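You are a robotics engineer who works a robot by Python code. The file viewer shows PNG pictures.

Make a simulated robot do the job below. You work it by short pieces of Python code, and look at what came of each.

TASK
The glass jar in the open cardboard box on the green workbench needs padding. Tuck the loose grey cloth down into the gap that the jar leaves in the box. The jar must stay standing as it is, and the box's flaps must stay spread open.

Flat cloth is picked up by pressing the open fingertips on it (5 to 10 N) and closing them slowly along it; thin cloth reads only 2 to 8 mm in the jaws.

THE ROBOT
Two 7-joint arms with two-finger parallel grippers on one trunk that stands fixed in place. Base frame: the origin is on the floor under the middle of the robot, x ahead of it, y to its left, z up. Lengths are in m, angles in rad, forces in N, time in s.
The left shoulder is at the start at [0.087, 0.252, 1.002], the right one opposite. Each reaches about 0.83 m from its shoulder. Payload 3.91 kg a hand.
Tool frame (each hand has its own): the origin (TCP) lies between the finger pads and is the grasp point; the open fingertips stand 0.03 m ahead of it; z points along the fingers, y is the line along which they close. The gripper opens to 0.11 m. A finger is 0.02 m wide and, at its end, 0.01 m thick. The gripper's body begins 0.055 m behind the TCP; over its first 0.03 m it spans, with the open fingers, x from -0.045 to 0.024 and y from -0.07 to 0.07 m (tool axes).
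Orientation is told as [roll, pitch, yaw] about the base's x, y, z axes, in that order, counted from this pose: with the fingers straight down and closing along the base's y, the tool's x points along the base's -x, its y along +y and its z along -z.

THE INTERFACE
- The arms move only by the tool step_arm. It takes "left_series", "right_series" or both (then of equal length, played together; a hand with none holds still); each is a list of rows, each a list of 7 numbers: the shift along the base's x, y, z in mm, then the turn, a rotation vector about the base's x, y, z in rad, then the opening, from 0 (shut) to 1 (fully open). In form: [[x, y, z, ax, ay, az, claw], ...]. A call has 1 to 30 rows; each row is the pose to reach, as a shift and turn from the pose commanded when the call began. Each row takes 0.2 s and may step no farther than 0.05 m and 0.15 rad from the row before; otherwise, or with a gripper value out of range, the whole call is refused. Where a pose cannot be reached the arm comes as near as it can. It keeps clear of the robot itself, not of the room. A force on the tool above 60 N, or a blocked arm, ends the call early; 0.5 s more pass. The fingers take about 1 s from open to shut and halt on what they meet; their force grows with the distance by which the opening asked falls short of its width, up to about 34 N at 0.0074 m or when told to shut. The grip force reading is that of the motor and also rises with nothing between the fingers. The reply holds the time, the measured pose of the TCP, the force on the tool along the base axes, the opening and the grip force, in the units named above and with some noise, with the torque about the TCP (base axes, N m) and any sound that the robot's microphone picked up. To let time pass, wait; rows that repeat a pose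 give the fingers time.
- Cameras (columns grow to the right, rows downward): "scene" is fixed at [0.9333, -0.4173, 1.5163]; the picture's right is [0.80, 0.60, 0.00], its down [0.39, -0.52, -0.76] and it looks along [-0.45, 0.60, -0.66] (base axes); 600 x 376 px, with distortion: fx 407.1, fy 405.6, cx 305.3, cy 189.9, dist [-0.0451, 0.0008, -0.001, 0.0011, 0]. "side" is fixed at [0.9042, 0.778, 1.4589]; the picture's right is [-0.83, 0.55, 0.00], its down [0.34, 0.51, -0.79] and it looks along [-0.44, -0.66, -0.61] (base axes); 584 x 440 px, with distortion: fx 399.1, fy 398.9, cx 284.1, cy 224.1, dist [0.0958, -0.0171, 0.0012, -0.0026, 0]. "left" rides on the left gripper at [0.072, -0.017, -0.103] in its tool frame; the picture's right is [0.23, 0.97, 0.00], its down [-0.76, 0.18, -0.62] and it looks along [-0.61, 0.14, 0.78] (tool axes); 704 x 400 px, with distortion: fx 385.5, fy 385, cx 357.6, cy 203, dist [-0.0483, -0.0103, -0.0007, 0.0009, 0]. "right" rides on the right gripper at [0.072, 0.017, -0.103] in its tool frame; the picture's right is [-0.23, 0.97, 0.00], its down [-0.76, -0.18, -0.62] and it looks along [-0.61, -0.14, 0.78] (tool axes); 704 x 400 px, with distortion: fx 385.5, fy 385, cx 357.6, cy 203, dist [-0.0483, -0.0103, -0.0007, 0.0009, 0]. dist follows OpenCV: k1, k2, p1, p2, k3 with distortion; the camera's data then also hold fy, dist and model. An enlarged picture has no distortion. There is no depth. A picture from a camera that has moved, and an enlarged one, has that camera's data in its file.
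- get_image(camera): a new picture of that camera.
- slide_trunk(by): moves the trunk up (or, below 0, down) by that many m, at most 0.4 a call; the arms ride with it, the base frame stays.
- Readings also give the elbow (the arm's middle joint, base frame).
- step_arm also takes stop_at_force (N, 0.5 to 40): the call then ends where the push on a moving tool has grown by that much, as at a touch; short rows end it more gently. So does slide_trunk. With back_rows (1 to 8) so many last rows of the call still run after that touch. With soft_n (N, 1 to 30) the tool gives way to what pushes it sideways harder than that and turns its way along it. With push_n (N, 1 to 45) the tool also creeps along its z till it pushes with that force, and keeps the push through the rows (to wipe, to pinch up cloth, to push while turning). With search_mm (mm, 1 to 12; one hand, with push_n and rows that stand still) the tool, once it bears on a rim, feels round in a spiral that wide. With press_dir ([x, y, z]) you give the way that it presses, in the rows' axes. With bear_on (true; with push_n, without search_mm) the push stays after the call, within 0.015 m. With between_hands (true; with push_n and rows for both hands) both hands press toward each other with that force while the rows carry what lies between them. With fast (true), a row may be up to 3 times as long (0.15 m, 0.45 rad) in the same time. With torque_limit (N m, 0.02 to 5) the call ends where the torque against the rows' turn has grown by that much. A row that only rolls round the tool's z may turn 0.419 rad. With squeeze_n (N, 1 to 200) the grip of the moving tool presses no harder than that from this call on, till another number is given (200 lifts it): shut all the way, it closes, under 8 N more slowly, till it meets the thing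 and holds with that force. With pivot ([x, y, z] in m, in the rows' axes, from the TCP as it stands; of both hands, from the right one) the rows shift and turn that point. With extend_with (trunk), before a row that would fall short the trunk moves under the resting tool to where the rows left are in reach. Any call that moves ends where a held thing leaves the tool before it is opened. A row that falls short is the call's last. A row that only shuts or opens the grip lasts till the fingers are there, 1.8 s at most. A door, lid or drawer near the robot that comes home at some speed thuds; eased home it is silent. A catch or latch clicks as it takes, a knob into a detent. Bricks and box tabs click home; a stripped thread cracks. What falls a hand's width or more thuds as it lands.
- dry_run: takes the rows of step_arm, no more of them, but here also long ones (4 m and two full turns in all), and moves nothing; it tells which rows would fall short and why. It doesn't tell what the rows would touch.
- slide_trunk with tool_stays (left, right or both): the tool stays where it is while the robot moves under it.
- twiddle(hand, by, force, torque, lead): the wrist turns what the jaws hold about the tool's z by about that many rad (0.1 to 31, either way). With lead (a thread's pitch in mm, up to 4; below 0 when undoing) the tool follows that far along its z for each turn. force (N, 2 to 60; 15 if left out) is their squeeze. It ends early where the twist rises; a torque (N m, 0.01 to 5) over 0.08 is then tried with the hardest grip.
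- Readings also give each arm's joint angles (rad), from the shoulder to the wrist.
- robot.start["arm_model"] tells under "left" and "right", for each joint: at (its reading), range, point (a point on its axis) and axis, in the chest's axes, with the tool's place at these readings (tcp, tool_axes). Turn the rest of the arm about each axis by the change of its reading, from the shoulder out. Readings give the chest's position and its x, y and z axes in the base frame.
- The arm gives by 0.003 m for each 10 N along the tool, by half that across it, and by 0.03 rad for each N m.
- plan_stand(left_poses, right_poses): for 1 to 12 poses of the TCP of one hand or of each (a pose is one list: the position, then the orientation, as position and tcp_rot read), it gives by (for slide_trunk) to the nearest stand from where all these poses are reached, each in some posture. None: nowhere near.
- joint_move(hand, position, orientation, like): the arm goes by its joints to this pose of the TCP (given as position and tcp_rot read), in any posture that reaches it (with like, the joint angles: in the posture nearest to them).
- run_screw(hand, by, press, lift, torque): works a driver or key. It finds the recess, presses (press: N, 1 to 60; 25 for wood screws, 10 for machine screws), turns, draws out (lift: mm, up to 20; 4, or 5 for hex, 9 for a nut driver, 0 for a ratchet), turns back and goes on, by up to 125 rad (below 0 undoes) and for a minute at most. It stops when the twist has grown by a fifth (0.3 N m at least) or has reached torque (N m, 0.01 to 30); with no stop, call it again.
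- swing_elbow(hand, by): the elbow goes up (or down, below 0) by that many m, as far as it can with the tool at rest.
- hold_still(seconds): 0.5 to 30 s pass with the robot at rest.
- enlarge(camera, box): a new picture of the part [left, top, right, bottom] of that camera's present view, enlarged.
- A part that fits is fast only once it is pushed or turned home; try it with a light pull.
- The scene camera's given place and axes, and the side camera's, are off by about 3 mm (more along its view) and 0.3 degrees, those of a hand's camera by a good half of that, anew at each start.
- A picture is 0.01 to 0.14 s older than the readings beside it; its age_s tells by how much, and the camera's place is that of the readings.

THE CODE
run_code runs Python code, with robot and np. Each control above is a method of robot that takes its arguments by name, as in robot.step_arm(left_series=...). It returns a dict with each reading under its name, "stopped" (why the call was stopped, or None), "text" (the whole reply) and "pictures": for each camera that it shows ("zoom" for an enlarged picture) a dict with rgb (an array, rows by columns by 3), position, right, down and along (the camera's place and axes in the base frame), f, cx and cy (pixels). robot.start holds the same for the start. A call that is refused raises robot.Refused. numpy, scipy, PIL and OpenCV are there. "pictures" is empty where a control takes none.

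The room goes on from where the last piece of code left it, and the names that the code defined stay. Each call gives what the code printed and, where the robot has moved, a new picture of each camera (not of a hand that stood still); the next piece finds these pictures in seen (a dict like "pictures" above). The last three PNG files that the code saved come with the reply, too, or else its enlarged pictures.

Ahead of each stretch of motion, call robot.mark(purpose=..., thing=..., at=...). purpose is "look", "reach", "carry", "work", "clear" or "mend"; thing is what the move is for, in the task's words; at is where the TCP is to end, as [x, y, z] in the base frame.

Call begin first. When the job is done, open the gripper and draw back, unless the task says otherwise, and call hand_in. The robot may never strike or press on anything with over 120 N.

Request:
begin()

```text
The code runs in /workdir/runs/start0.
time: 0.0
left_position: [0.3581, 0.3829, 1.1293]
left_tcp_rot: [-0.001, -0.002, 0.001]
left_contact_force: [0.4, -0.1, 0.1]
left_ft_torque: [0.0, -0.02, 0.0]
left_gripper_width: 0.11
left_grasp_force: 0.2
left_joint angles: [0.714, 2.231, 0.463, 1.833, 2.386, -1.833, 0.51]
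left_elbow: [0.0957, 0.5071, 1.2185]
right_position: [0.3619, -0.0525, 1.1252]
right_tcp_rot: [0.0, -0.001, 0.0]
right_contact_force: [-0.5, -0.1, -0.8]
right_ft_torque: [0.02, 0.03, -0.02]
right_gripper_width: 0.1101
right_grasp_force: 0.0
right_joint angles: [2.688, 0.297, -1.129, 1.728, -0.948, 2.011, -1.459]
right_elbow: [0.3692, -0.323, 1.1693]
trunk travel left (down, up): [-0.262, 0.253]
chest position: [0.0713, 0.0006, 1.0142]
chest axes: [[0.8131, 0.0003, -0.5821], [-0.0004, 1.0, 0.0], [0.5821, 0.0002, 0.8131]]
at 0 s; pictures: scene, right, left, side
```

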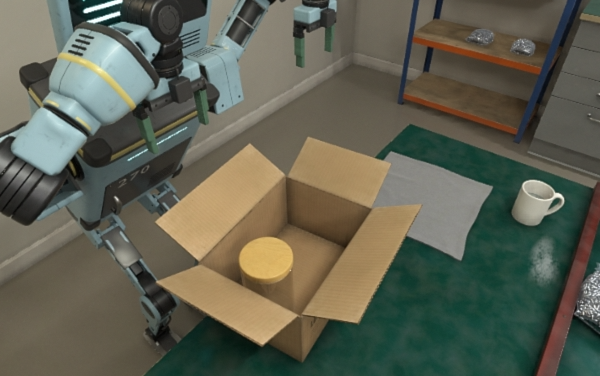

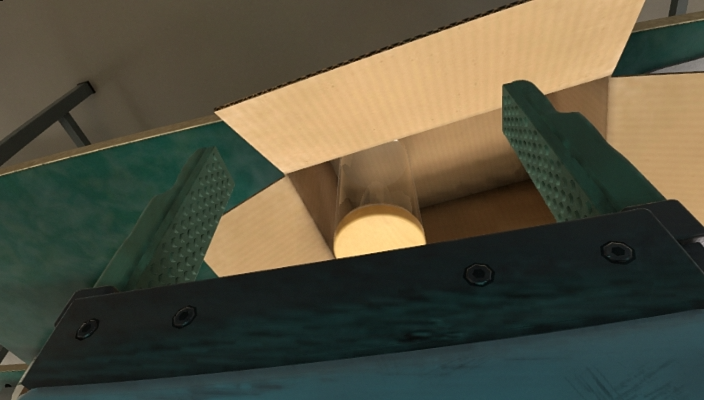

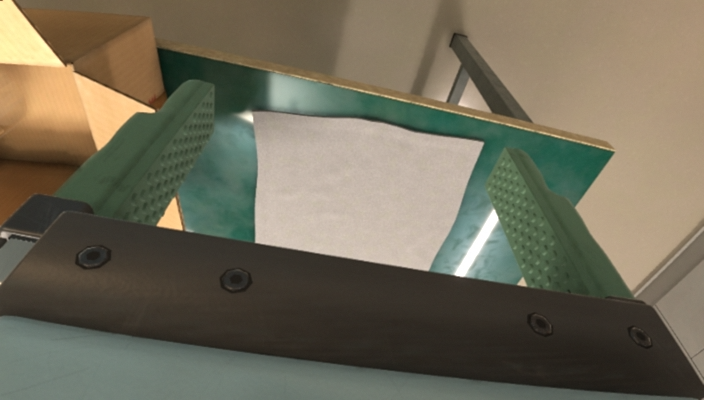

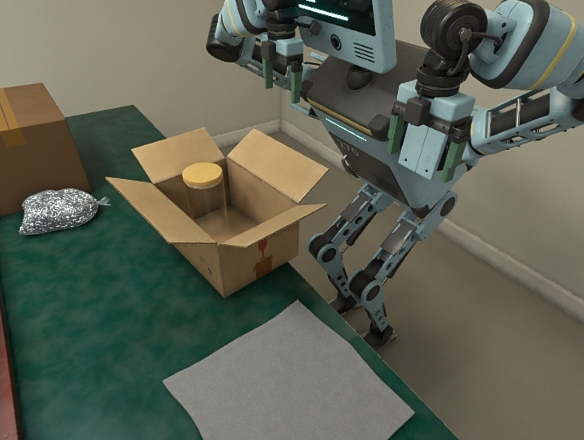

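```python
import cv2, json
from PIL import Image
print(robot.start.keys())
for k,p in robot.start['pictures'].items():
    print(k,{a:(b if a!='rgb' else b.shape) for a,b in p.items()})
Z={}
Z['s1']=robot.enlarge(camera='scene',box=[140,125,440,375])['pictures']['zoom']
Z['d1']=robot.enlarge(camera='side',box=[95,110,345,310])['pictures']['zoom']
for k,p in Z.items():
    print(k,{a:(b if a!='rgb' else b.shape) for a,b in p.items()})
print(robot.start['arm_model'])
```

```text
dict_keys(['stopped', 'text', 'time', 'left_position', 'left_tcp_rot', 'left_contact_force', 'left_ft_torque', 'left_gripper_width', 'left_grasp_force', 'left_joint angles', 'left_elbow', 'right_position', 'right_tcp_rot', 'right_contact_force', 'right_ft_torque', 'right_gripper_width', 'right_grasp_force', 'right_joint angles', 'right_elbow', 'trunk travel left (down, up)', 'chest position', 'chest axes', 'pictures', 'arm_model'])
scene {'position': array([ 0.9333, -0.4173,  1.5163]), 'right': array([0.8007, 0.5991, 0.    ]), 'down': array([ 0.3925, -0.5246, -0.7554]), 'along': array([-0.4526,  0.6049, -0.6552]), 'f': 407.1, 'cx': 305.3, 'cy': 189.9, 'fy': 405.6, 'dist': array([-0.0451,  0.0008, -0.001 ,  0.0011,  0.    ]), 'model': 'radial', 'age_s': 0.064, 'rgb': (376, 600, 3)}
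right {'position': array([ 0.2892, -0.0348,  1.2286]), 'right': array([0.2254, 0.9743, 0.001 ]), 'down': array([ 0.7617, -0.1769,  0.6233]), 'along': array([ 0.6074, -0.1397, -0.782 ]), 'f': 385.5, 'cx': 357.6, 'cy': 203.0, 'fy': 385.0, 'dist': array([-0.0483, -0.0103, -0.0007,  0.0009,  0.    ]), 'model': 'radial', 'age_s': 0.073, 'rgb': (400, 704, 3)}
left {'position': array([0.2861, 0.3679, 1.2319]), 'right': array([-2.296e-01,  9.733e-01,  1.000e-04]), 'down': array([0.7608, 0.1793, 0.6237]), 'along': array([ 0.607 ,  0.1433, -0.7817]), 'f': 385.5, 'cx': 357.6, 'cy': 203.0, 'fy': 385.0, 'dist': array([-0.0483, -0.0103, -0.0007,  0.0009,  0.    ]), 'model': 'radial', 'age_s': 0.081, 'rgb': (400, 704, 3)}
side {'position': array([0.9042, 0.778 , 1.4589]), 'right': array([-0.8338,  0.5521,  0.    ]), 'down': array([ 0.3383,  0.5109, -0.7903]), 'along': array([-0.4363, -0.6589, -0.6127]), 'f': 399.1, 'cx': 284.1, 'cy': 224.1, 'fy': 398.9, 'dist': array([ 0.0958, -0.0171,  0.0012, -0.0026,  0.    ]), 'model': 'radial', 'age_s': 0.078, 'rgb': (440, 584, 3)}
s1 {'position': array([ 0.9333, -0.4173,  1.5163]), 'right': array([0.8007, 0.5991, 0.    ]), 'down': array([ 0.3925, -0.5246, -0.7554]), 'along': array([-0.4526,  0.6049, -0.6552]), 'f': 600.6, 'cx': 323.6, 'cy': 96.8, 'age_s': 0.064, 'rgb': (377, 600, 3)}
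d1 {'position': array([0.9042, 0.778 , 1.4589]), 'right': array([-0.8338,  0.5521,  0.    ]), 'down': array([ 0.3383,  0.5109, -0.7903]), 'along': array([-0.4363, -0.6589, -0.6127]), 'f': 889.6, 'cx': 430.0, 'cy': 252.4, 'age_s': 0.078, 'rgb': (443, 584, 3)}
{'left': {'at': [0.71332, 2.23105, 0.46321, 1.83347, 2.38499, -1.83312, 0.50981], 'range': [[-1.15192, 2.96706], [-0.40143, 2.56563], [-2.56563, 2.56563], [0.03491, 2.51327], [-2.86234, 2.86234], [-2.00713, 2.00713], [-3.00197, 3.00197]], 'point': [[0.02, 0.182, 0.0], [0.02, 0.252, 0.0], [-0.0201, 0.3309, 0.0463], [-0.1002, 0.5066, 0.1799], [-0.0558, 0.4812, 0.2691], [0.0558, 0.3831, 0.4158], [0.0879, 0.3831, 0.3712]], 'axis': [[0.0, -1.0, 0.0], [0.7562, 0.0, 0.6544], [0.4014, -0.7898, -0.4638], [0.8003, 0.5487, -0.2419], [-0.5345, 0.4698, -0.7026], [-0.3953, -0.8737, -0.2835], [-0.5829, 0.0001, 0.8125]], 'slides': [False, False, False, False, False, False, False], 'tcp': [0.1666, 0.383, 0.2615], 'tool_axes': [[-0.8125, -0.0018, -0.5829], [-0.0014, 1.0, -0.0011], [0.5829, -0.0001, -0.8125]]}, 'right': {'at': [2.68833, 0.29758, -1.12888, 1.72718, -0.94859, 2.00992, -1.45892], 'range': [[-1.15192, 2.96706], [-0.40143, 2.56563], [-2.56563, 2.56563], [0.03491, 2.51327], [-2.86234, 2.86234], [-2.00713, 2.00713], [-3.00197, 3.00197]], 'point': [[0.02, -0.182, 0.0], [0.02, -0.252, 0.0], [0.0618, -0.2813, 0.0858], [0.1513, -0.3236, 0.2988], [0.13, -0.2399, 0.3544], [0.061, -0.052, 0.4143], [0.093, -0.052, 0.3696]], 'axis': [[0.0, -1.0, 0.0], [0.899, 0.0, -0.4379], [0.4187, -0.2932, 0.8595], [-0.8676, -0.4089, 0.2831], [-0.3303, 0.8993, 0.2865], [-0.8078, -0.1123, -0.5787], [0.5824, 0.0003, -0.8129]], 'slides': [False, False, False, False, False, False, False], 'tcp': [0.1716, -0.052, 0.2598], 'tool_axes': [[-0.8129, -0.0008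, -0.5824], [-0.0008, 1.0, -0.0002], [0.5824, 0.0003, -0.8129]]}}
at 0 s; pictures: 002_zoom.png, 003_zoom.png
```

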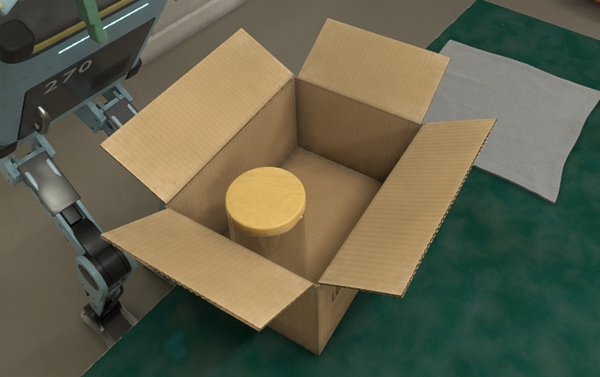

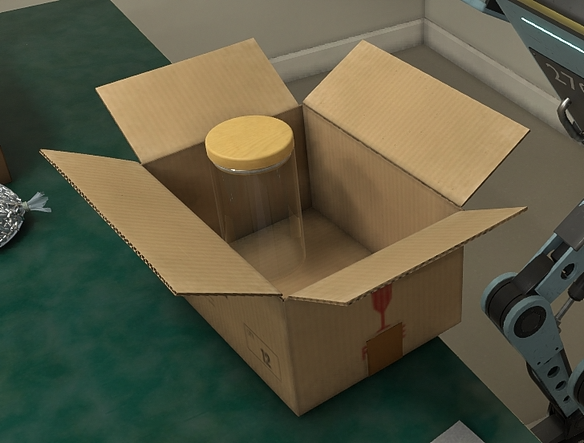

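```python
def ray(p,uv):
    fx=p['f']; fy=p.get('fy',fx)
    if 'dist' in p and p['dist'] is not None:
        K=np.array([[fx,0,p['cx']],[0,fy,p['cy']],[0,0,1]])
        n=cv2.undistortPoints(np.array([[uv]],float),K,np.array(p['dist'],float))[0,0]
    else:
        n=np.array([(uv[0]-p['cx'])/fx,(uv[1]-p['cy'])/fy])
    d=n[0]*np.array(p['right'])+n[1]*np.array(p['down'])+np.array(p['along'])
    return np.array(p['position']),d/np.linalg.norm(d)
def tri(*obs):
    A=np.zeros((3,3));b=np.zeros(3);rs=[]
    for p,uv in obs:
        o,d=ray(p,uv);M=np.eye(3)-np.outer(d,d);A+=M;b+=M@o;rs.append((o,M))
    x=np.linalg.solve(A,b)
    return x,[round(float(np.linalg.norm(M@(x-o))),4) for o,M in rs]
def onz(p,uv,z):
    o,d=ray(p,uv);return o+d*(z-o[2])/d[2]
def proj(p,X):
    v=np.array(X,float)-p['position'];c=np.array([v@p['right'],v@p['down'],v@p['along']])
    fx=p['f']; fy=p.get('fy',fx)
    K=np.array([[fx,0,p['cx']],[0,fy,p['cy']],[0,0,1]])
    return cv2.projectPoints(c[None],np.zeros(3),np.zeros(3),K,np.array(p.get('dist',np.zeros(5)),float))[0][0,0]
np.set_printoptions(precision=4,suppress=True)
s,d=Z['s1'],Z['d1']
pts={'A':((166,207),(303,105)),'B':((295,77),(463,208)),'C':((422,124),(284,297)),'D':((317,284),(142,164)),
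'nA':((100,146),(363,40)),'nB':((241,28),(529,130)),'lB':((327,18),(527,207)),'lC':((450,57),(347,303)),
'fC':((496,119),(176,294)),'fD':((402,295),(40,150)),'rD':((259,330),(96,88)),'rA':((101,235),(254,38)),'lid':((265,198),(249,138))}
P={}
for k,(a,b) in pts.items():
    P[k],e=tri((s,a),(d,b));print(k,P[k],e)
S0=robot.start['pictures']
print('cloth corners')
print(tri((S0['scene'],(391,152)),(S0['side'],(298,300)),(S0['left'],(253,111))))
print(tri((S0['side'],(298,300)),(S0['left'],(253,111))))
print(tri((S0['scene'],(391,152)),(S0['side'],(415,412)),(S0['left'],(484,141))))
print(tri((S0['scene'],(461,260)),(S0['side'],(163,381))))
Z['s2']=robot.enlarge(camera='scene',box=[350,130,530,280])['pictures']['zoom']
Z['d2']=robot.enlarge(camera='side',box=[150,260,430,440])['pictures']['zoom']
Z['d3']=robot.enlarge(camera='side',box=[165,150,265,250])['pictures']['zoom']
```

```text
A [ 0.4838 -0.1504  0.9143] [0.0013, 0.0013]
B [0.4491 0.1506 0.9153] [0.0031, 0.0031]
C [0.6687 0.1748 0.9154] [0.0001, 0.0001]
D [ 0.7028 -0.1239  0.916 ] [0.0018, 0.0018]
nA [ 0.3872 -0.1603  0.9739] [0.0018, 0.0018]
nB [0.3533 0.138  0.9751] [0.0011, 0.0011]
lB [0.4423 0.247  0.9716] [0.0012, 0.0012]
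lC [0.6532 0.2729 0.9711] [0.0006, 0.0006]
fC [0.7677 0.1851 0.973 ] [0.0, 0.0]
fD [ 0.8025 -0.1121  0.975 ] [0.0, 0.0]
rD [ 0.711  -0.224   0.9719] [0.0006, 0.0006]
rA [ 0.5    -0.2453  0.9733] [0.0013, 0.0013]
lid [ 0.5879 -0.0774  0.9361] [0.0008, 0.0008]
cloth corners
(array([0.5587, 0.3463, 0.8672]), [0.0754, 0.0303, 0.0875])
(array([0.535 , 0.2816, 0.7582]), [0.0023, 0.0023])
(array([0.5101, 0.6017, 0.7537]), [0.0046, 0.0036, 0.0035])
(array([0.8594, 0.2994, 0.7585]), [0.001, 0.001])
at 0 s; pictures: 004_zoom.png, 005_zoom.png, 006_zoom.png
```

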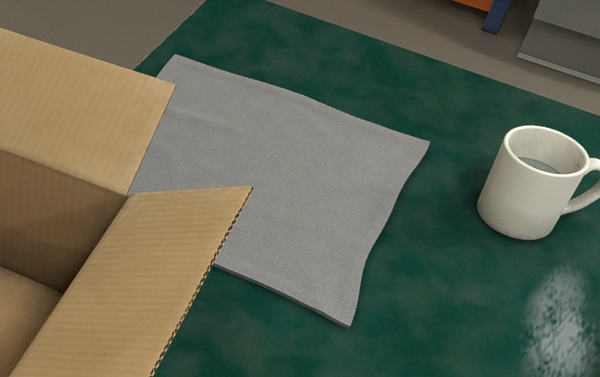

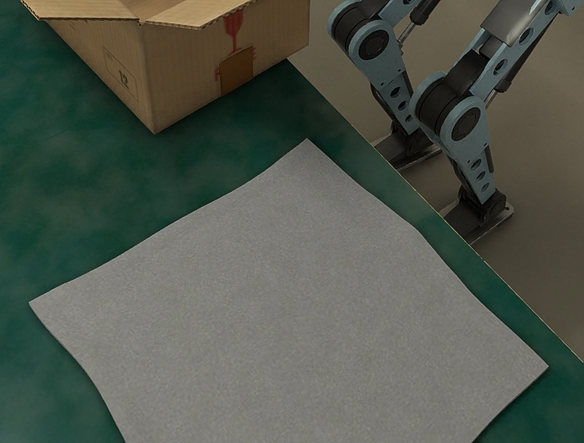

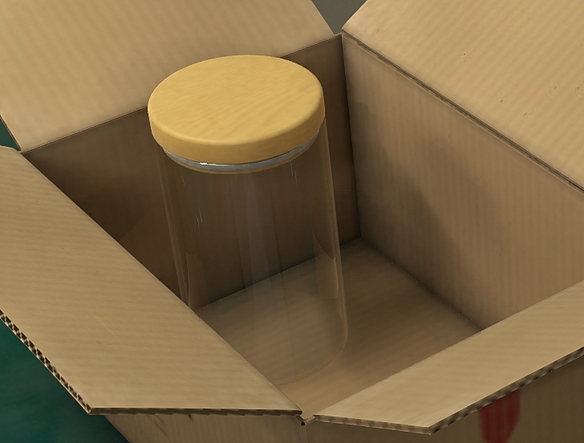

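```python
s2,d2,d3=Z['s2'],Z['d2'],Z['d3']
print(tri((s2,(175,55)),(d2,(549,366))), tri((s2,(351,324)),(d2,(28,302))))
for uv in [(175,55),(430,141),(351,324)]: print('s',onz(s2,uv,0.757))
for uv in [(307,138),(549,366),(28,302)]: print('d',onz(d2,uv,0.757))
print('box bottom C',[onz(d2,(155,133),z) for z in (0.745,0.75,0.755)])
print('box bottom D',[onz(s,(319,355),z) for z in (0.745,0.75,0.755)])
print('table edge',onz(d2,(288,60),0.752),onz(d2,(582,362),0.752))
print('lid',[onz(d3,uv,0.936) for uv in [(148,105),(324,92),(240,55),(236,146)]])
print('floor A',onz(d3,(360,237),0.757),'floor B',onz(s,(298,146),0.757))
L0=np.array(robot.start['left_position'])
def dr(poses,base=L0):
    rows=[list((np.array(p[:3])-base)*1000)+list(p[3:6])+[1] for p in poses]
    try:
        print(robot.dry_run(left_series=rows)['text'])
    except robot.Refused as e: print('refused',e)
dr([[0.686,0.45,0.85,0,0,0],[0.686,0.45,0.783,0,0,0]])
dr([[0.66,0.45,0.85,0,0,0],[0.66,0.45,0.783,0,0,0],[0.64,0.43,1.05,0,0,0],[0.58,0.35,1.22,0,0,0],[0.57,0.07,1.22,0,0,0.11],[0.57,0.07,0.84,0,0,0.11]])
print(robot.plan_stand(left_poses=[[0.686,0.45,0.783,0,0,0]])['text'])
print(robot.plan_stand(left_poses=[[0.57,0.07,1.22,0,0,0.11]])['text'])
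print(robot.plan_stand(left_poses=[[0.686,0.45,0.783,0,0,0],[0.57,0.07,1.22,0,0,0.11],[0.57,0.07,0.82,0,0,0.11]])['text'])
```

```text
(array([0.5125, 0.6001, 0.7566]), [0.0026, 0.0026]) (array([0.8604, 0.2989, 0.7602]), [0.0006, 0.0006])
s [0.5158 0.5978 0.757 ]
s [0.8352 0.6221 0.757 ]
s [0.8606 0.302  0.757 ]
d [0.5354 0.2763 0.757 ]
d [0.5098 0.5999 0.757 ]
d [0.8596 0.2967 0.757 ]
box bottom C [array([0.6668, 0.1677, 0.745 ]), array([0.6684, 0.172 , 0.75  ]), array([0.6701, 0.1763, 0.755 ])]
box bottom D [array([ 0.705 , -0.1223,  0.745 ]), array([ 0.7065, -0.1242,  0.75  ]), array([ 0.708 , -0.1261,  0.755 ])]
table edge [0.4804 0.1576 0.752 ] [0.4805 0.6119 0.752 ]
lid [array([ 0.631 , -0.1009,  0.936 ]), array([ 0.5399, -0.0583,  0.936 ]), array([ 0.5623, -0.1256,  0.936 ]), array([ 0.6073, -0.032 ,  0.936 ])]
floor A [ 0.4837 -0.1526  0.757 ] floor B [0.452  0.1507 0.757 ]
every row is in reach
left hand would fall short: row 4, 5, 6 (row 4: joint 2, 6 at its end (1 is at the shoulder); short by 0.159 m and 0.0 rad; another posture of the arm reaches the last pose; with extend_with the robot looks for a place from which the rows are in reach)
by: -0.2
by: 0.2
by: None
at 0 s; pictures: scene, side
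```

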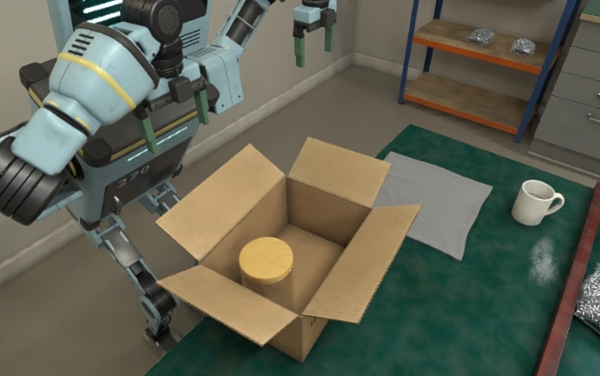

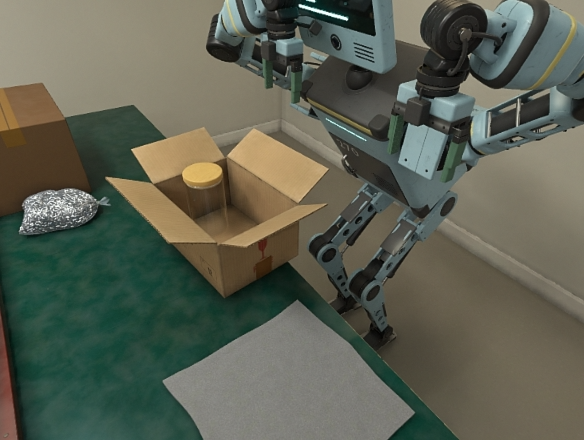

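```python
from scipy.spatial.transform import Rotation as Rot
for p in [[0.675,0.448,0.783,0,0,0],[0.66,0.448,0.783,0,0,0],[0.57,0.07,0.82,0,0,0.11],[0.57,0.07,0.86,0,0,0.11],[0.57,0.07,1.25,0,0,0.11],[0.57,0.4,1.25,0,0,0.11],[0.57,0.07,1.25,0,-0.3,0.11],[0.57,0.07,1.25,0,-0.6,0.11]]:
    print(p,robot.plan_stand(left_poses=[p])['text'])
print(robot.plan_stand(left_poses=[[0.57,0.07,1.25,0,0,0.11],[0.57,0.07,0.83,0,0,0.11]])['text'])
for t in (0.4,0.6,0.8):
    print(t)
    dr([[0.675,0.448,0.85,0,0,0],[0.675,0.448,0.783,0,0,0],[0.65,0.448,1.0,0,-t/3,0],[0.58,0.42,1.24,0,-t,0],[0.57,0.07,1.24,0,-t,0],[0.57,0.07,1.05,0,-t/3,0.11],[0.57,0.07,0.84,0,0,0.11]])
```

```text
[0.675, 0.448, 0.783, 0, 0, 0] by: -0.1
[0.66, 0.448, 0.783, 0, 0, 0] by: -0.1
[0.57, 0.07, 0.82, 0, 0, 0.11] by: 0.0
[0.57, 0.07, 0.86, 0, 0, 0.11] by: 0.0
[0.57, 0.07, 1.25, 0, 0, 0.11] by: 0.2
[0.57, 0.4, 1.25, 0, 0, 0.11] by: 0.2
[0.57, 0.07, 1.25, 0, -0.3, 0.11] by: 0.2
[0.57, 0.07, 1.25, 0, -0.6, 0.11] by: 0.2
by: 0.2
0.4
left hand would fall short: row 5, 6, 7 (row 5: joint 2 at its end (1 is at the shoulder); short by 0.242 m and 0.0 rad; another posture of the arm reaches the last pose; with extend_with the robot looks for a place from which the rows are in reach)
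0.6
left hand would fall short: row 5, 6, 7 (row 5: joint 2 at its end (1 is at the shoulder); short by 0.169 m and 0.0 rad; another posture of the arm reaches the last pose; with extend_with the robot looks for a place from which the rows are in reach)
0.8
left hand would fall short: row 5, 6, 7 (row 5: joint 2 at its end (1 is at the shoulder); short by 0.12 m and 0.0 rad; another posture of the arm reaches the last pose; with extend_with the robot looks for a place from which the rows are in reach)
at 0 s; pictures: scene, side
```

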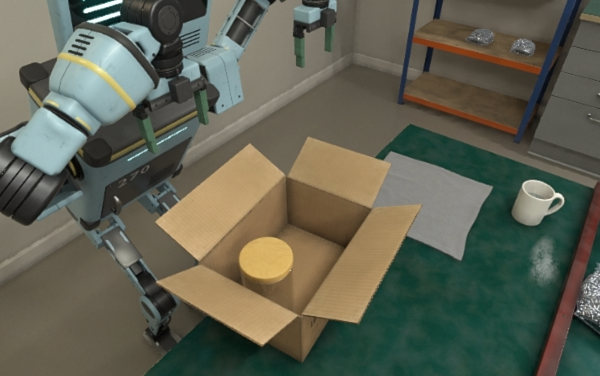

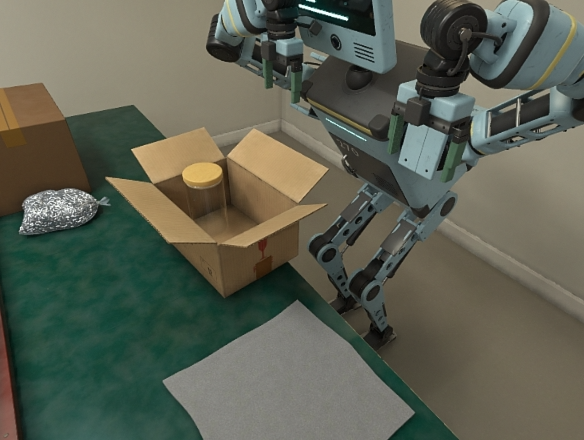

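```python
from scipy.optimize import least_squares
AM=robot.start['arm_model']['left']
q_at=np.array(AM['at']);rng=np.array(AM['range']);PT=np.array(AM['point']);AX=np.array(AM['axis'])
Cp=np.array(robot.start['chest position']);Cr=np.array(robot.start['chest axes']).T
R0=np.diag([-1.,1,-1])
def fk(q,Cp=Cp,Cr=Cr):
    R=np.eye(3);t=np.zeros(3);pts=[]
    for i in range(7):
        pts.append(R@PT[i]+t)
        Ri=Rot.from_rotvec(AX[i]/np.linalg.norm(AX[i])*(q[i]-q_at[i])).as_matrix()
        t=t+R@(PT[i]-Ri@PT[i]);R=R@Ri
    tcp=R@np.array(AM['tcp'])+t
    Rt=R@np.array(AM['tool_axes']).T
    return Cr@tcp+Cp,Cr@Rt,np.array([Cr@p+Cp for p in pts])
print(fk(q_at))
def ik(p,R,q0,w=0.01,Cp=Cp,Cr=Cr):
    def f(q):
        a,b,_=fk(q,Cp,Cr)
        return np.r_[(a-p)*10,Rot.from_matrix(b@R.T).as_rotvec()*2,w*(q-q0)]
    r=least_squares(f,np.clip(q0,rng[:,0]+.02,rng[:,1]-.02),bounds=(rng[:,0]+.01,rng[:,1]-.01))
    return r.x,np.linalg.norm(r.fun[:3])/10,np.linalg.norm(r.fun[3:6])/2
rs=np.random.RandomState(0)
for tgt in ([0.66,0.448,0.9],[0.57,0.07,0.84]):
    sols=[]
    for i in range(40):
        q,e1,e2=ik(np.array(tgt),R0,rs.uniform(rng[:,0],rng[:,1]),w=0.002)
        if e1<1e-3 and e2<0.01: sols.append(q)
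    print(tgt)
    for q in sorted(sols,key=lambda q:np.abs(q-q_at).sum()): print(q.round(2),fk(q)[2][3].round(3),np.abs(q-q_at).sum().round(2))
```

```text
(array([0.3588, 0.3837, 1.1298]), array([[-0.9999, -0.0022,  0.001 ],
       [-0.0022,  1.    , -0.0001],
       [-0.001 , -0.0001, -0.9999]]), array([[0.0875, 0.1826, 1.0026],
       [0.0875, 0.2526, 1.0026],
       [0.0818, 0.3315, 1.0635],
       [0.0943, 0.5072, 1.2188],
       [0.1824, 0.4818, 1.2655],
       [0.3586, 0.3838, 1.3198],
       [0.3587, 0.3838, 1.2649]]))
[0.66, 0.448, 0.9]
[-0.47  2.56  0.65  0.82  2.3  -1.43 -0.01] [0.353 0.422 1.114] 3.72
[-0.47  2.56  0.65  0.82  2.3  -1.43 -0.01] [0.353 0.422 1.114] 3.72
[-0.48  2.54  0.69  0.82  2.26 -1.44 -0.  ] [0.353 0.424 1.11 ] 3.78
[-0.49  2.53  0.73  0.82  2.23 -1.45  0.01] [0.353 0.427 1.108] 3.83
[-0.53  2.51  0.84  0.82  2.13 -1.49  0.03] [0.352 0.432 1.1  ] 3.99
[-0.64  2.45  1.18  0.82  1.87 -1.59  0.08] [0.352 0.444 1.074] 4.49
[-0.68  2.44  1.27  0.82  1.8  -1.62  0.09] [0.352 0.446 1.067] 4.63
[-0.7   2.43  1.32  0.82  1.77 -1.64  0.09] [0.353 0.447 1.063] 4.72
[-0.97  2.45  2.01  0.82  1.26 -1.87  0.08] [0.362 0.443 1.01 ] 6.06
[-1.09  2.52  2.36  0.82  0.96 -1.98  0.02] [0.37  0.429 0.985] 7.06
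[ 2.03  0.6  -0.71  0.82  0.9  -2.    0.  ] [0.372 0.426 0.98 ] 7.3
[ 2.49  0.7  -1.94  0.82  1.85 -1.6   0.08] [0.352 0.445 1.072] 7.92
[ 2.06  0.05  0.81  0.82 -0.9  -2.   -0.66] [0.419 0.29  0.98 ] 9.51
[ 2.2  -0.04  1.21  0.82 -1.33 -1.84 -0.75] [0.421 0.267 1.016] 10.5
[2.06 0.05 0.81 0.82 2.24 2.   2.48] [0.419 0.29  0.98 ] 10.83
[2.06 0.05 0.81 0.82 2.24 2.   2.48] [0.419 0.29  0.98 ] 10.83
[ 2.28 -0.06  1.42  0.82  1.61  1.75  2.38] [0.42  0.262 1.038] 12.07
[ 2.53 -0.02  2.06  0.82  1.    1.48  2.46] [0.406 0.273 1.1  ] 13.33
[2.62 0.05 2.33 0.82 0.72 1.39 2.54] [0.397 0.29  1.122] 13.9
[2.63 0.05 2.34 0.82 0.71 1.39 2.54] [0.397 0.291 1.123] 13.91
[0.57, 0.07, 0.84]
[ 1.87  0.23 -1.    1.46  1.17 -2.    1.05] [0.405 0.304 0.914] 6.92
[ 1.87  0.23 -1.    1.46  1.17 -2.    1.05] [0.405 0.304 0.914] 6.92
[ 1.87  0.23 -1.    1.46  1.17 -2.    1.05] [0.405 0.304 0.914] 6.92
[ 1.87  0.23 -1.    1.46  1.17 -2.    1.05] [0.405 0.304 0.914] 6.92
[ 1.87  0.23 -1.    1.46  1.17 -2.    1.05] [0.405 0.304 0.914] 6.92
[ 1.87  0.23 -1.    1.46  1.17 -2.    1.05] [0.405 0.304 0.914] 6.92
[ 1.87  0.23 -1.    1.46  1.17 -2.    1.05] [0.405 0.304 0.914] 6.92
[ 1.87  0.23 -1.    1.46 -1.97  2.   -2.09] [0.405 0.304 0.914] 15.78
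[ 1.87  0.23 -1.    1.46 -1.97  2.   -2.09] [0.405 0.304 0.914] 15.78
[ 2.77  0.11 -2.39  1.46 -0.8   1.04 -2.26] [0.378 0.269 1.167] 16.23
at 0 s; pictures: none, as the robot has not moved
```

```python
def path(qa,qb,n=11,show=True):
    a=fk(qa)[0];b=fk(qb)[0];u=(b-a)/np.linalg.norm(b-a);dev=0
    for t in np.linspace(0,1,n):
        p,R,pts=fk(qa+(qb-qa)*t)
        s_=np.clip((p-a)@u,0,np.linalg.norm(b-a));dd=np.linalg.norm(p-a-s_*u);dev=max(dev,dd)
        if show: print(round(t,1),p.round(3),'z',R[:,2].round(2),'elb',pts[3].round(2),'wr',pts[5].round(2),round(dd,3))
    return dev
for tgt in ([0.67,0.448,0.86],[0.62,0.448,0.9],[0.55,0.46,0.92]):
    for q3 in (-1.2,-1.6,-2.0,-2.3):
        def f(q):
            a,b,_=fk(q)
            return np.r_[(a-tgt)*10,Rot.from_matrix(b@R0.T).as_rotvec()*2,q[2]-q3]
        q=least_squares(f,[2.49,0.7,-1.94,0.82,1.85,-1.6,0.08]).x
        print(tgt,q.round(2),fk(q)[2][3].round(2),round(path(q_at,q,show=False),3))
q,_,_=ik(np.array([0.67,0.448,0.86]),R0,np.array([2.49,0.7,-1.94,0.82,1.85,-1.6,0.08]))
print(q);path(q_at,q)
```

```text
[0.67, 0.448, 0.86] [ 2.14  0.67 -1.2   0.76  1.29 -1.77  0.06] [0.37 0.44 1.  ] 0.204
[0.67, 0.448, 0.86] [ 2.28  0.69 -1.6   0.76  1.6  -1.64  0.08] [0.36 0.44 1.03] 0.19
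[0.67, 0.448, 0.86] [ 2.43  0.66 -2.    0.76  1.9  -1.52  0.05] [0.36 0.44 1.06] 0.177
[0.67, 0.448, 0.86] [ 2.53  0.61 -2.3   0.76  2.15 -1.43  0.01] [0.36 0.43 1.08] 0.167
[0.62, 0.448, 0.9] [ 2.16  0.86 -1.2   1.12  1.4  -1.87  0.23] [0.33 0.49 1.  ] 0.178
[0.62, 0.448, 0.9] [ 2.37  0.88 -1.6   1.12  1.63 -1.72  0.24] [0.32 0.49 1.04] 0.169
[0.62, 0.448, 0.9] [ 2.58  0.85 -2.    1.12  1.85 -1.57  0.21] [0.31 0.49 1.08] 0.159
[0.62, 0.448, 0.9] [ 2.73  0.79 -2.3   1.12  2.05 -1.45  0.17] [0.31 0.47 1.11] 0.147
[0.55, 0.46, 0.92] [ 2.16  1.08 -1.2   1.46  1.52 -1.91  0.36] [0.27 0.53 1.01] 0.147
[0.55, 0.46, 0.92] [ 2.44  1.11 -1.6   1.46  1.66 -1.78  0.36] [0.26 0.54 1.04] 0.145
[0.55, 0.46, 0.92] [ 2.72  1.08 -2.    1.46  1.8  -1.64  0.33] [0.25 0.53 1.08] 0.139
[0.55, 0.46, 0.92] [ 2.9   1.01 -2.3   1.46  1.93 -1.52  0.3 ] [0.25 0.52 1.11] 0.129
[ 2.4099  0.6692 -1.9392  0.7644  1.8555 -1.5364  0.0583]
0.0 [0.359 0.384 1.13 ] z [ 0. -0. -1.] elb [0.09 0.51 1.22] wr [0.36 0.38 1.32] 0.0
0.1 [0.366 0.458 1.112] z [ 0.09 -0.18 -0.98] elb [0.07 0.54 1.17] wr [0.35 0.49 1.3 ] 0.071
0.2 [0.377 0.518 1.07 ] z [ 0.16 -0.34 -0.93] elb [0.07 0.57 1.12] wr [0.35 0.58 1.25] 0.128
0.3 [0.397 0.555 1.012] z [ 0.19 -0.46 -0.87] elb [0.08 0.58 1.07] wr [0.36 0.64 1.18] 0.166
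0.4 [0.428 0.566 0.947] z [ 0.19 -0.55 -0.81] elb [0.11 0.59 1.02] wr [0.39 0.67 1.1 ] 0.179
0.5 [0.468 0.553 0.887] z [ 0.14 -0.6  -0.78] elb [0.15 0.58 0.99] wr [0.44 0.67 1.04] 0.172
0.6 [0.511 0.524 0.839] z [ 0.08 -0.61 -0.79] elb [0.2  0.57 0.97] wr [0.5  0.64 0.99] 0.151
0.7 [0.553 0.49  0.809] z [ 0.   -0.56 -0.83] elb [0.25 0.54 0.97] wr [0.55 0.6  0.97] 0.125
0.8 [0.594 0.462 0.799] z [-0.05 -0.44 -0.9 ] elb [0.3  0.51 0.98] wr [0.6  0.54 0.97] 0.097
0.9 [0.633 0.447 0.814] z [-0.05 -0.25 -0.97] elb [0.33 0.48 1.01] wr [0.64 0.49 1.  ] 0.059
1.0 [0.67  0.448 0.86 ] z [ 0. -0. -1.] elb [0.36 0.44 1.05] wr [0.67 0.45 1.05] 0.0
at 0 s; pictures: none, as the robot has not moved
```

```python
tgt=np.array([0.63,0.448,0.92])
q,e1,e2=ik(tgt,Rot.from_euler('z',0.07).as_matrix()@R0,np.array([2.7,0.79,-2.2,1.1,2.0,-1.5,0.1]))
print(q,e1,e2);path(q_at,q)
robot.mark(purpose='reach',thing='grey cloth',at=[0.675,0.448,0.786])
r=robot.joint_move(hand='left',position=list(tgt),orientation=[0,0,0.07],like=[float(v) for v in q])
print(r['text'])
```

```text
[ 2.6937  0.7615 -2.2135  1.0309  2.018  -1.5267  0.2125] 3.3868807726512225e-07 3.5369635342687892e-06
0.0 [0.359 0.384 1.13 ] z [ 0. -0. -1.] elb [0.09 0.51 1.22] wr [0.36 0.38 1.32] 0.0
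0.1 [0.36  0.453 1.11 ] z [ 0.08 -0.18 -0.98] elb [0.07 0.54 1.17] wr [0.35 0.49 1.3 ] 0.068
0.2 [0.366 0.505 1.069] z [ 0.13 -0.34 -0.93] elb [0.06 0.56 1.12] wr [0.34 0.57 1.25] 0.12
0.3 [0.385 0.534 1.015] z [ 0.16 -0.48 -0.86] elb [0.07 0.58 1.07] wr [0.35 0.62 1.18] 0.151
0.4 [0.416 0.537 0.959] z [ 0.15 -0.58 -0.8 ] elb [0.1  0.59 1.03] wr [0.39 0.65 1.11] 0.159
0.5 [0.455 0.518 0.91 ] z [ 0.1  -0.63 -0.77] elb [0.14 0.58 1.  ] wr [0.44 0.64 1.06] 0.148
0.6 [0.497 0.486 0.875] z [ 0.03 -0.63 -0.77] elb [0.19 0.57 0.99] wr [0.49 0.61 1.02] 0.128
0.7 [0.536 0.454 0.855] z [-0.03 -0.57 -0.82] elb [0.23 0.55 0.99] wr [0.54 0.56 1.01] 0.11
0.8 [0.571 0.432 0.853] z [-0.07 -0.44 -0.89] elb [0.28 0.53 1.02] wr [0.59 0.52 1.02] 0.09
0.9 [0.603 0.429 0.872] z [-0.06 -0.25 -0.97] elb [0.31 0.5  1.06] wr [0.61 0.48 1.06] 0.058
1.0 [0.63  0.448 0.92 ] z [ 0. -0. -1.] elb [0.32 0.46 1.11] wr [0.63 0.45 1.11] 0.0
time: 5.5
left_position: [0.6303, 0.4469, 0.9203]
left_tcp_rot: [0.004, -0.004, 0.069]
left_contact_force: [0.2, -0.4, -0.3]
left_ft_torque: [-0.02, -0.02, -0.01]
left_gripper_width: 0.11
left_grasp_force: 0.1
left_joint angles: [2.648, 0.787, -2.101, 1.035, 1.937, -1.567, 0.232]
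left_elbow: [0.3201, 0.4694, 1.0975]
right_position: [0.362, -0.0527, 1.1253]
right_tcp_rot: [0.0, -0.001, 0.0]
right_contact_force: [0.0, 0.8, 0.4]
right_ft_torque: [-0.05, 0.03, 0.03]
right_gripper_width: 0.1101
right_grasp_force: 0.0
right_joint angles: [2.69, 0.297, -1.127, 1.726, -0.948, 2.011, -1.459]
right_elbow: [0.3704, -0.3234, 1.1683]
trunk travel left (down, up): [-0.262, 0.253]
chest position: [0.0714, 0.0005, 1.0139]
chest axes: [[0.8129, 0.0001, -0.5824], [0.0, 1.0, 0.0001], [0.5824, -0.0001, 0.8129]]
at 6 s; pictures: scene, left, side
```

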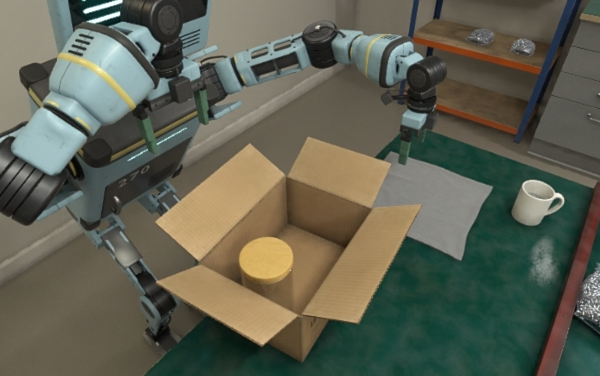

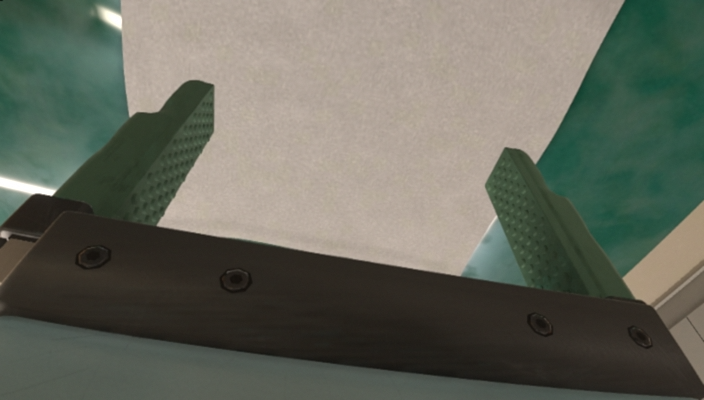

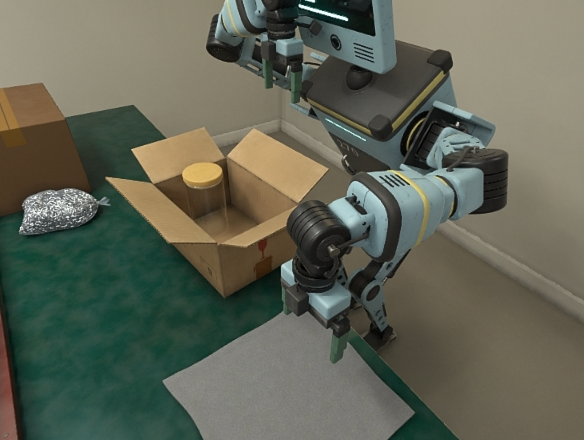

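```python
cur=dict(p=tgt.copy(),R=Rot.from_euler('z',0.07),g=1.0)
def ori(yaw=0.07,pitch=0,roll=0): return Rot.from_euler('xyz',[roll,pitch,yaw])
def row(p,R,g): return [float(v) for v in list((np.array(p)-cur['p'])*1000)+list((R*cur['R'].inv()).as_rotvec())+[g]]
def dry(ws):
    try: print(robot.dry_run(left_series=[row(p,R,cur['g']) for p,R in ws])['text'])
    except robot.Refused as e: print('refused',e)
dry([([0.678,0.449,0.82],ori()),([0.678,0.449,0.775],ori())])
for t in (0,0.2,0.4,0.6):
    print(t)
    dry([([0.678,0.449,0.82],ori()),([0.678,0.449,0.78],ori()),([0.64,0.44,1.0],ori(pitch=-t/3)),([0.57,0.42,1.24],ori(pitch=-t)),([0.57,0.07,1.24],ori(0.11,-t)),([0.57,0.07,1.05],ori(0.11,-t/3)),([0.57,0.07,0.83],ori(0.11))])
```

```text
every row is in reach
0
left hand would fall short: row 4, 5, 6 (row 4: joint 1, 3, 6 at its end (1 is at the shoulder); short by 0.082 m and 0.0 rad; another posture of the arm reaches the last pose; with extend_with the robot looks for a place from which the rows are in reach)
0.2
left hand would fall short: row 4, 5 (row 4: joint 1, 6 at its end (1 is at the shoulder); short by 0.047 m and 0.017 rad; another posture of the arm reaches the last pose; with extend_with the robot looks for a place from which the rows are in reach)
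0.4
every row is in reach
0.6
every row is in reach
at 6 s; pictures: scene, side
```

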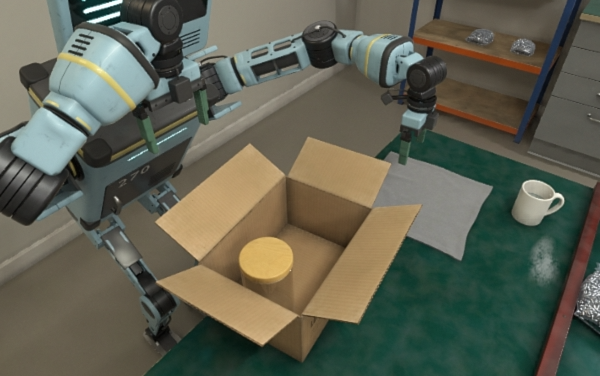

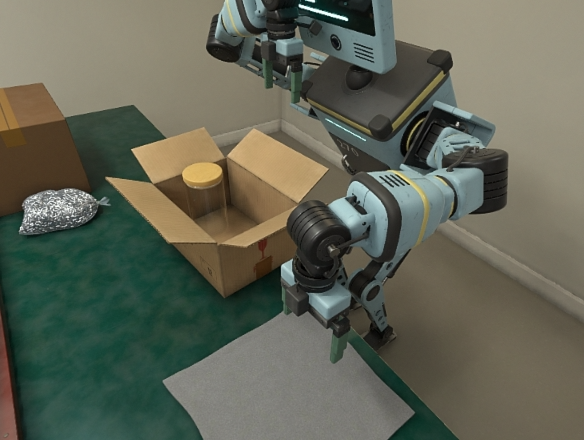

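```python
from scipy.interpolate import CubicSpline, PchipInterpolator
def plan(ws,n,g=None,ease=True):
    # ws: list of (p,R); smooth path from the commanded pose
    X=np.array([np.zeros(6)]+[row(p,R,0)[:6] for p,R in ws])
    L=np.r_[0,np.cumsum(np.linalg.norm(np.diff(X[:,:3],axis=0),axis=1)+100*np.linalg.norm(np.diff(X[:,3:],axis=0),axis=1)+1e-6)]
    f=PchipInterpolator(L,X)
    t=np.arange(1,n+1)/n
    s_=(0.35*t+0.65*(3*t**2-2*t**3)) if ease else t
    g=cur['g'] if g is None else g
    gs=g if hasattr(g,'__len__') else cur['g']+(g-cur['g'])*t
    return [[float(v) for v in f(si*L[-1])]+[float(gi)] for si,gi in zip(s_,gs)]
def show(r):
    print({k:r[k] for k in ['time','stopped','left_position','left_tcp_rot','left_contact_force','left_ft_torque','left_gripper_width','left_grasp_force','left_joint angles','left_elbow','chest position']})
def go(rows,**kw):
    r=robot.step_arm(left_series=rows,**kw)
    if r['stopped'] or 'push_n' in kw:
        cur['p']=np.array(r['left_position']);cur['R']=Rot.from_euler('xyz',r['left_tcp_rot'])
    else:
        cur['p']=cur['p']+np.array(rows[-1][:3])/1000;cur['R']=Rot.from_rotvec(rows[-1][3:6])*cur['R']
    cur['g']=rows[-1][6]
    show(r);return r
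r=go(plan([([0.668,0.449,0.85],ori()),([0.678,0.449,0.801],ori())],7))
r=go(plan([([0.678,0.449,0.776],ori())],8,ease=False),stop_at_force=4)
print(r['text'])
```

```text
{'time': 7.5, 'stopped': None, 'left_position': [0.6781, 0.4473, 0.8002], 'left_tcp_rot': [0.001, -0.001, 0.07], 'left_contact_force': [0.2, 0.6, -1.0], 'left_ft_torque': [-0.01, -0.03, -0.02], 'left_gripper_width': 0.11, 'left_grasp_force': 0.2, 'left_joint angles': [2.342, 0.616, -2.084, 0.696, 1.979, -1.401, 0.08], 'left_elbow': [0.3731, 0.4192, 1.0313], 'chest position': [0.0713, 0.0006, 1.014]}
{'time': 9.6, 'stopped': "stopped in row 8 (left hand): the force on the tool changed by as much as was asked; the commanded pose now lies on the row's line, as far along as the tool got", 'left_position': [0.6776, 0.4501, 0.7843], 'left_tcp_rot': [0.001, -0.001, 0.07], 'left_contact_force': [0.5, 0.2, 0.5], 'left_ft_torque': [0.04, -0.01, -0.01], 'left_gripper_width': 0.11, 'left_grasp_force': 0.1, 'left_joint angles': [2.307, 0.614, -2.068, 0.679, 1.97, -1.381, 0.073], 'left_elbow': [0.3723, 0.4227, 1.0216], 'chest position': [0.0712, 0.0005, 1.014]}
time: 9.6
left_position: [0.6776, 0.4501, 0.7843]
left_tcp_rot: [0.001, -0.001, 0.07]
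left_contact_force: [0.5, 0.2, 0.5]
left_ft_torque: [0.04, -0.01, -0.01]
left_gripper_width: 0.11
left_grasp_force: 0.1
left_joint angles: [2.307, 0.614, -2.068, 0.679, 1.97, -1.381, 0.073]
left_elbow: [0.3723, 0.4227, 1.0216]
right_position: [0.3617, -0.0526, 1.1252]
right_tcp_rot: [0.0, -0.001, 0.0]
right_contact_force: [0.2, 0.5, 0.3]
right_ft_torque: [0.05, 0.01, 0.03]
right_gripper_width: 0.1101
right_grasp_force: 0.0
right_joint angles: [2.688, 0.297, -1.127, 1.726, -0.948, 2.011, -1.459]
right_elbow: [0.3704, -0.3234, 1.1683]
left joints allow a turn about the tool's z of: [2.967, -2.967]
trunk travel left (down, up): [-0.261, 0.253]
chest position: [0.0712, 0.0005, 1.014]
chest axes: [[0.8131, 0.0001, -0.5822], [0.0, 1.0, 0.0001], [0.5822, -0.0001, 0.8131]]
stopped in row 8 (left hand): the force on the tool changed by as much as was asked; the commanded pose now lies on the row's line, as far along as the tool got
at 10 s; pictures: scene, left, side
```

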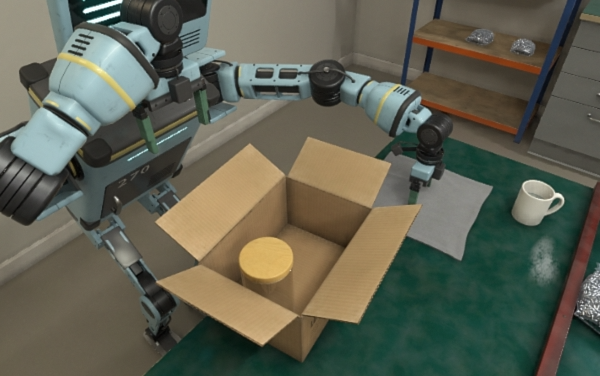

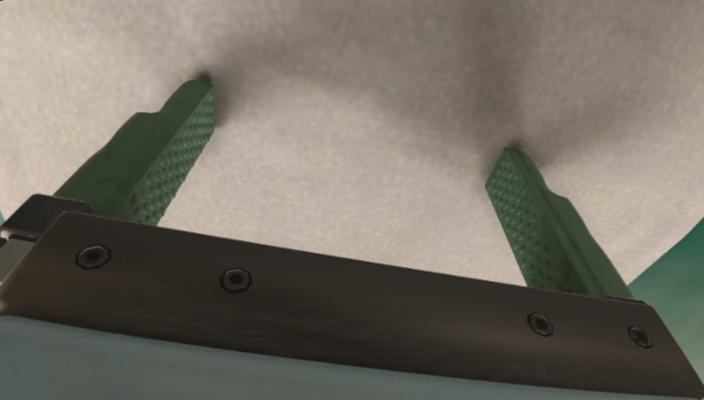

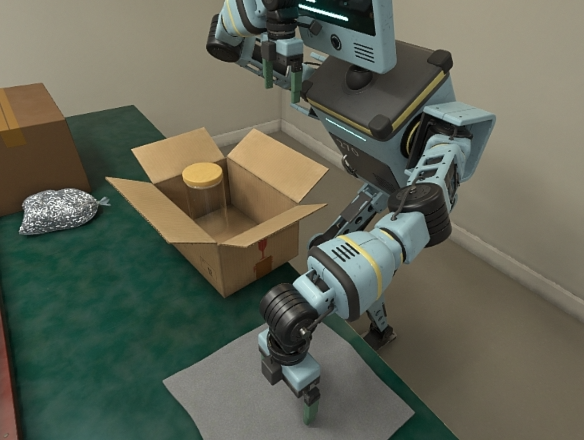

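```python
robot.mark(purpose='reach',thing='grey cloth',at=[0.678,0.45,0.783])
gs=[1,1,1]+list(np.linspace(1,0,14)[1:])+[0]
r=go([[0,0,0,0,0,0,float(g)] for g in gs],push_n=7)
print(r['text'])
```

```text
{'time': 14.7, 'stopped': None, 'left_position': [0.678, 0.4507, 0.7849], 'left_tcp_rot': [0.004, 0.001, 0.075], 'left_contact_force': [0.1, 4.0, 8.9], 'left_ft_torque': [0.09, 0.03, 0.0], 'left_gripper_width': 0.0082, 'left_grasp_force': 33.6, 'left_joint angles': [2.3, 0.611, -2.056, 0.668, 1.958, -1.388, 0.073], 'left_elbow': [0.3741, 0.4211, 1.0178], 'chest position': [0.0709, 0.0003, 1.014]}
time: 14.7
left_position: [0.678, 0.4507, 0.7849]
left_tcp_rot: [0.004, 0.001, 0.075]
left_contact_force: [0.1, 4.0, 8.9]
left_mean force: [-0.42, 0.3, 6.65]
left_ft_torque: [0.09, 0.03, 0.0]
left_gripper_width: 0.0082
left_grasp_force: 33.6
left_joint angles: [2.3, 0.611, -2.056, 0.668, 1.958, -1.388, 0.073]
left_elbow: [0.3741, 0.4211, 1.0178]
right_position: [0.3614, -0.0528, 1.1254]
right_tcp_rot: [0.0, -0.001, 0.0]
right_contact_force: [0.3, -0.8, 0.0]
right_mean force: [-0.04, 0.03, 0.08]
right_ft_torque: [-0.01, -0.02, 0.0]
right_gripper_width: 0.1101
right_grasp_force: 0.0
right_joint angles: [2.688, 0.297, -1.127, 1.726, -0.949, 2.011, -1.459]
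right_elbow: [0.3704, -0.3234, 1.1683]
left joints allow a turn about the tool's z of: [2.967, -2.967]
trunk travel left (down, up): [-0.261, 0.253]
chest position: [0.0709, 0.0003, 1.014]
chest axes: [[0.8133, 0.0002, -0.5819], [-0.0001, 1.0, 0.0003], [0.5819, -0.0002, 0.8133]]
at 15 s; pictures: scene, left, side
```

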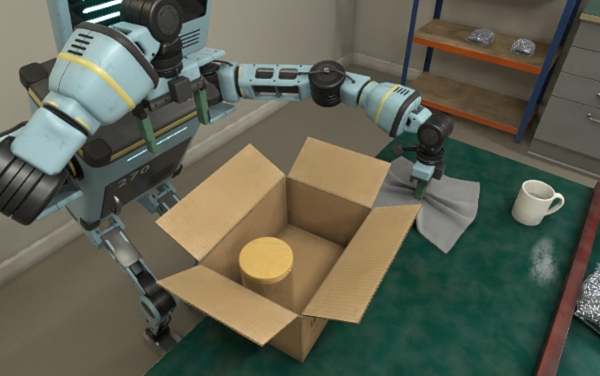

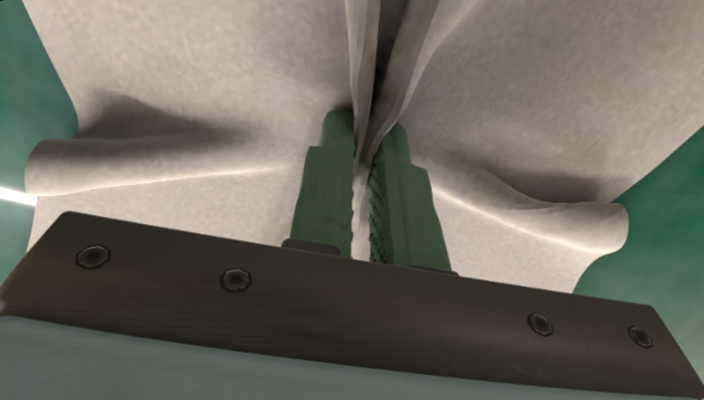

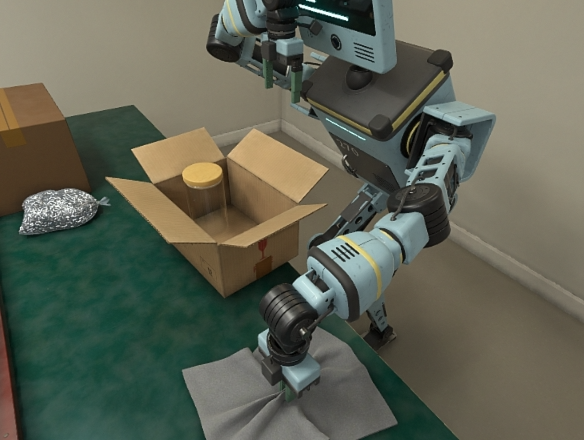

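```python
robot.mark(purpose='carry',thing='grey cloth',at=[0.57,0.42,1.24])
rows=plan([([0.672,0.45,0.87],ori()),([0.635,0.45,1.03],ori(pitch=-0.12)),([0.57,0.42,1.24],ori(pitch=-0.42))],20)
print(robot.dry_run(left_series=rows)['text'])
r=go(rows)
```

```text
every row is in reach
{'time': 19.1, 'stopped': None, 'left_position': [0.5721, 0.4161, 1.2362], 'left_tcp_rot': [-0.004, -0.414, 0.065], 'left_contact_force': [-0.8, -0.3, 0.5], 'left_ft_torque': [0.0, 0.0, -0.01], 'left_gripper_width': 0.0077, 'left_grasp_force': 33.4, 'left_joint angles': [2.979, 0.717, -1.571, 0.934, 1.63, -1.939, 0.283], 'left_elbow': [0.2786, 0.4488, 1.1926], 'chest position': [0.0714, 0.0005, 1.0139]}
at 19 s; pictures: scene, left, side
```

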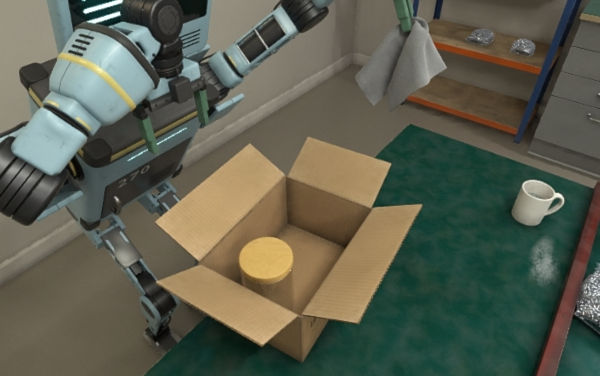

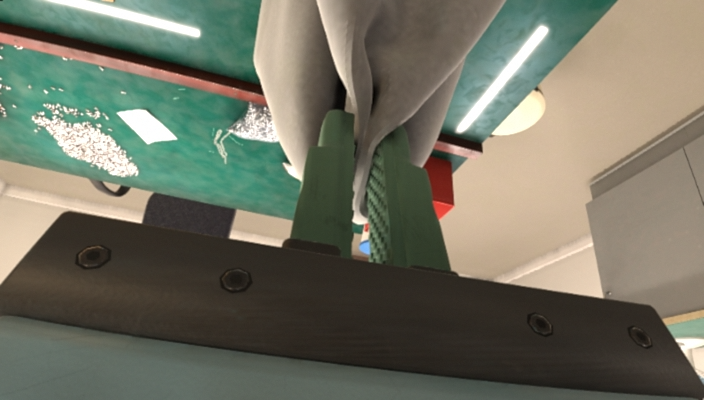

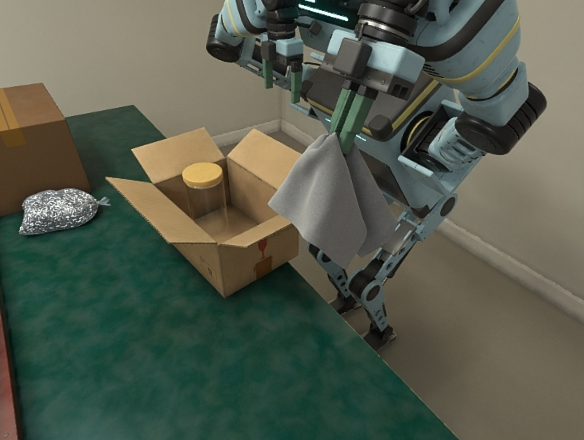

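```python
Z['s4']=robot.enlarge(camera='scene',box=[320,0,490,120])['pictures']['zoom']
Z['d4']=robot.enlarge(camera='side',box=[240,110,440,290])['pictures']['zoom']
```

```text
at 21 s; pictures: 042_zoom.png, 043_zoom.png
```

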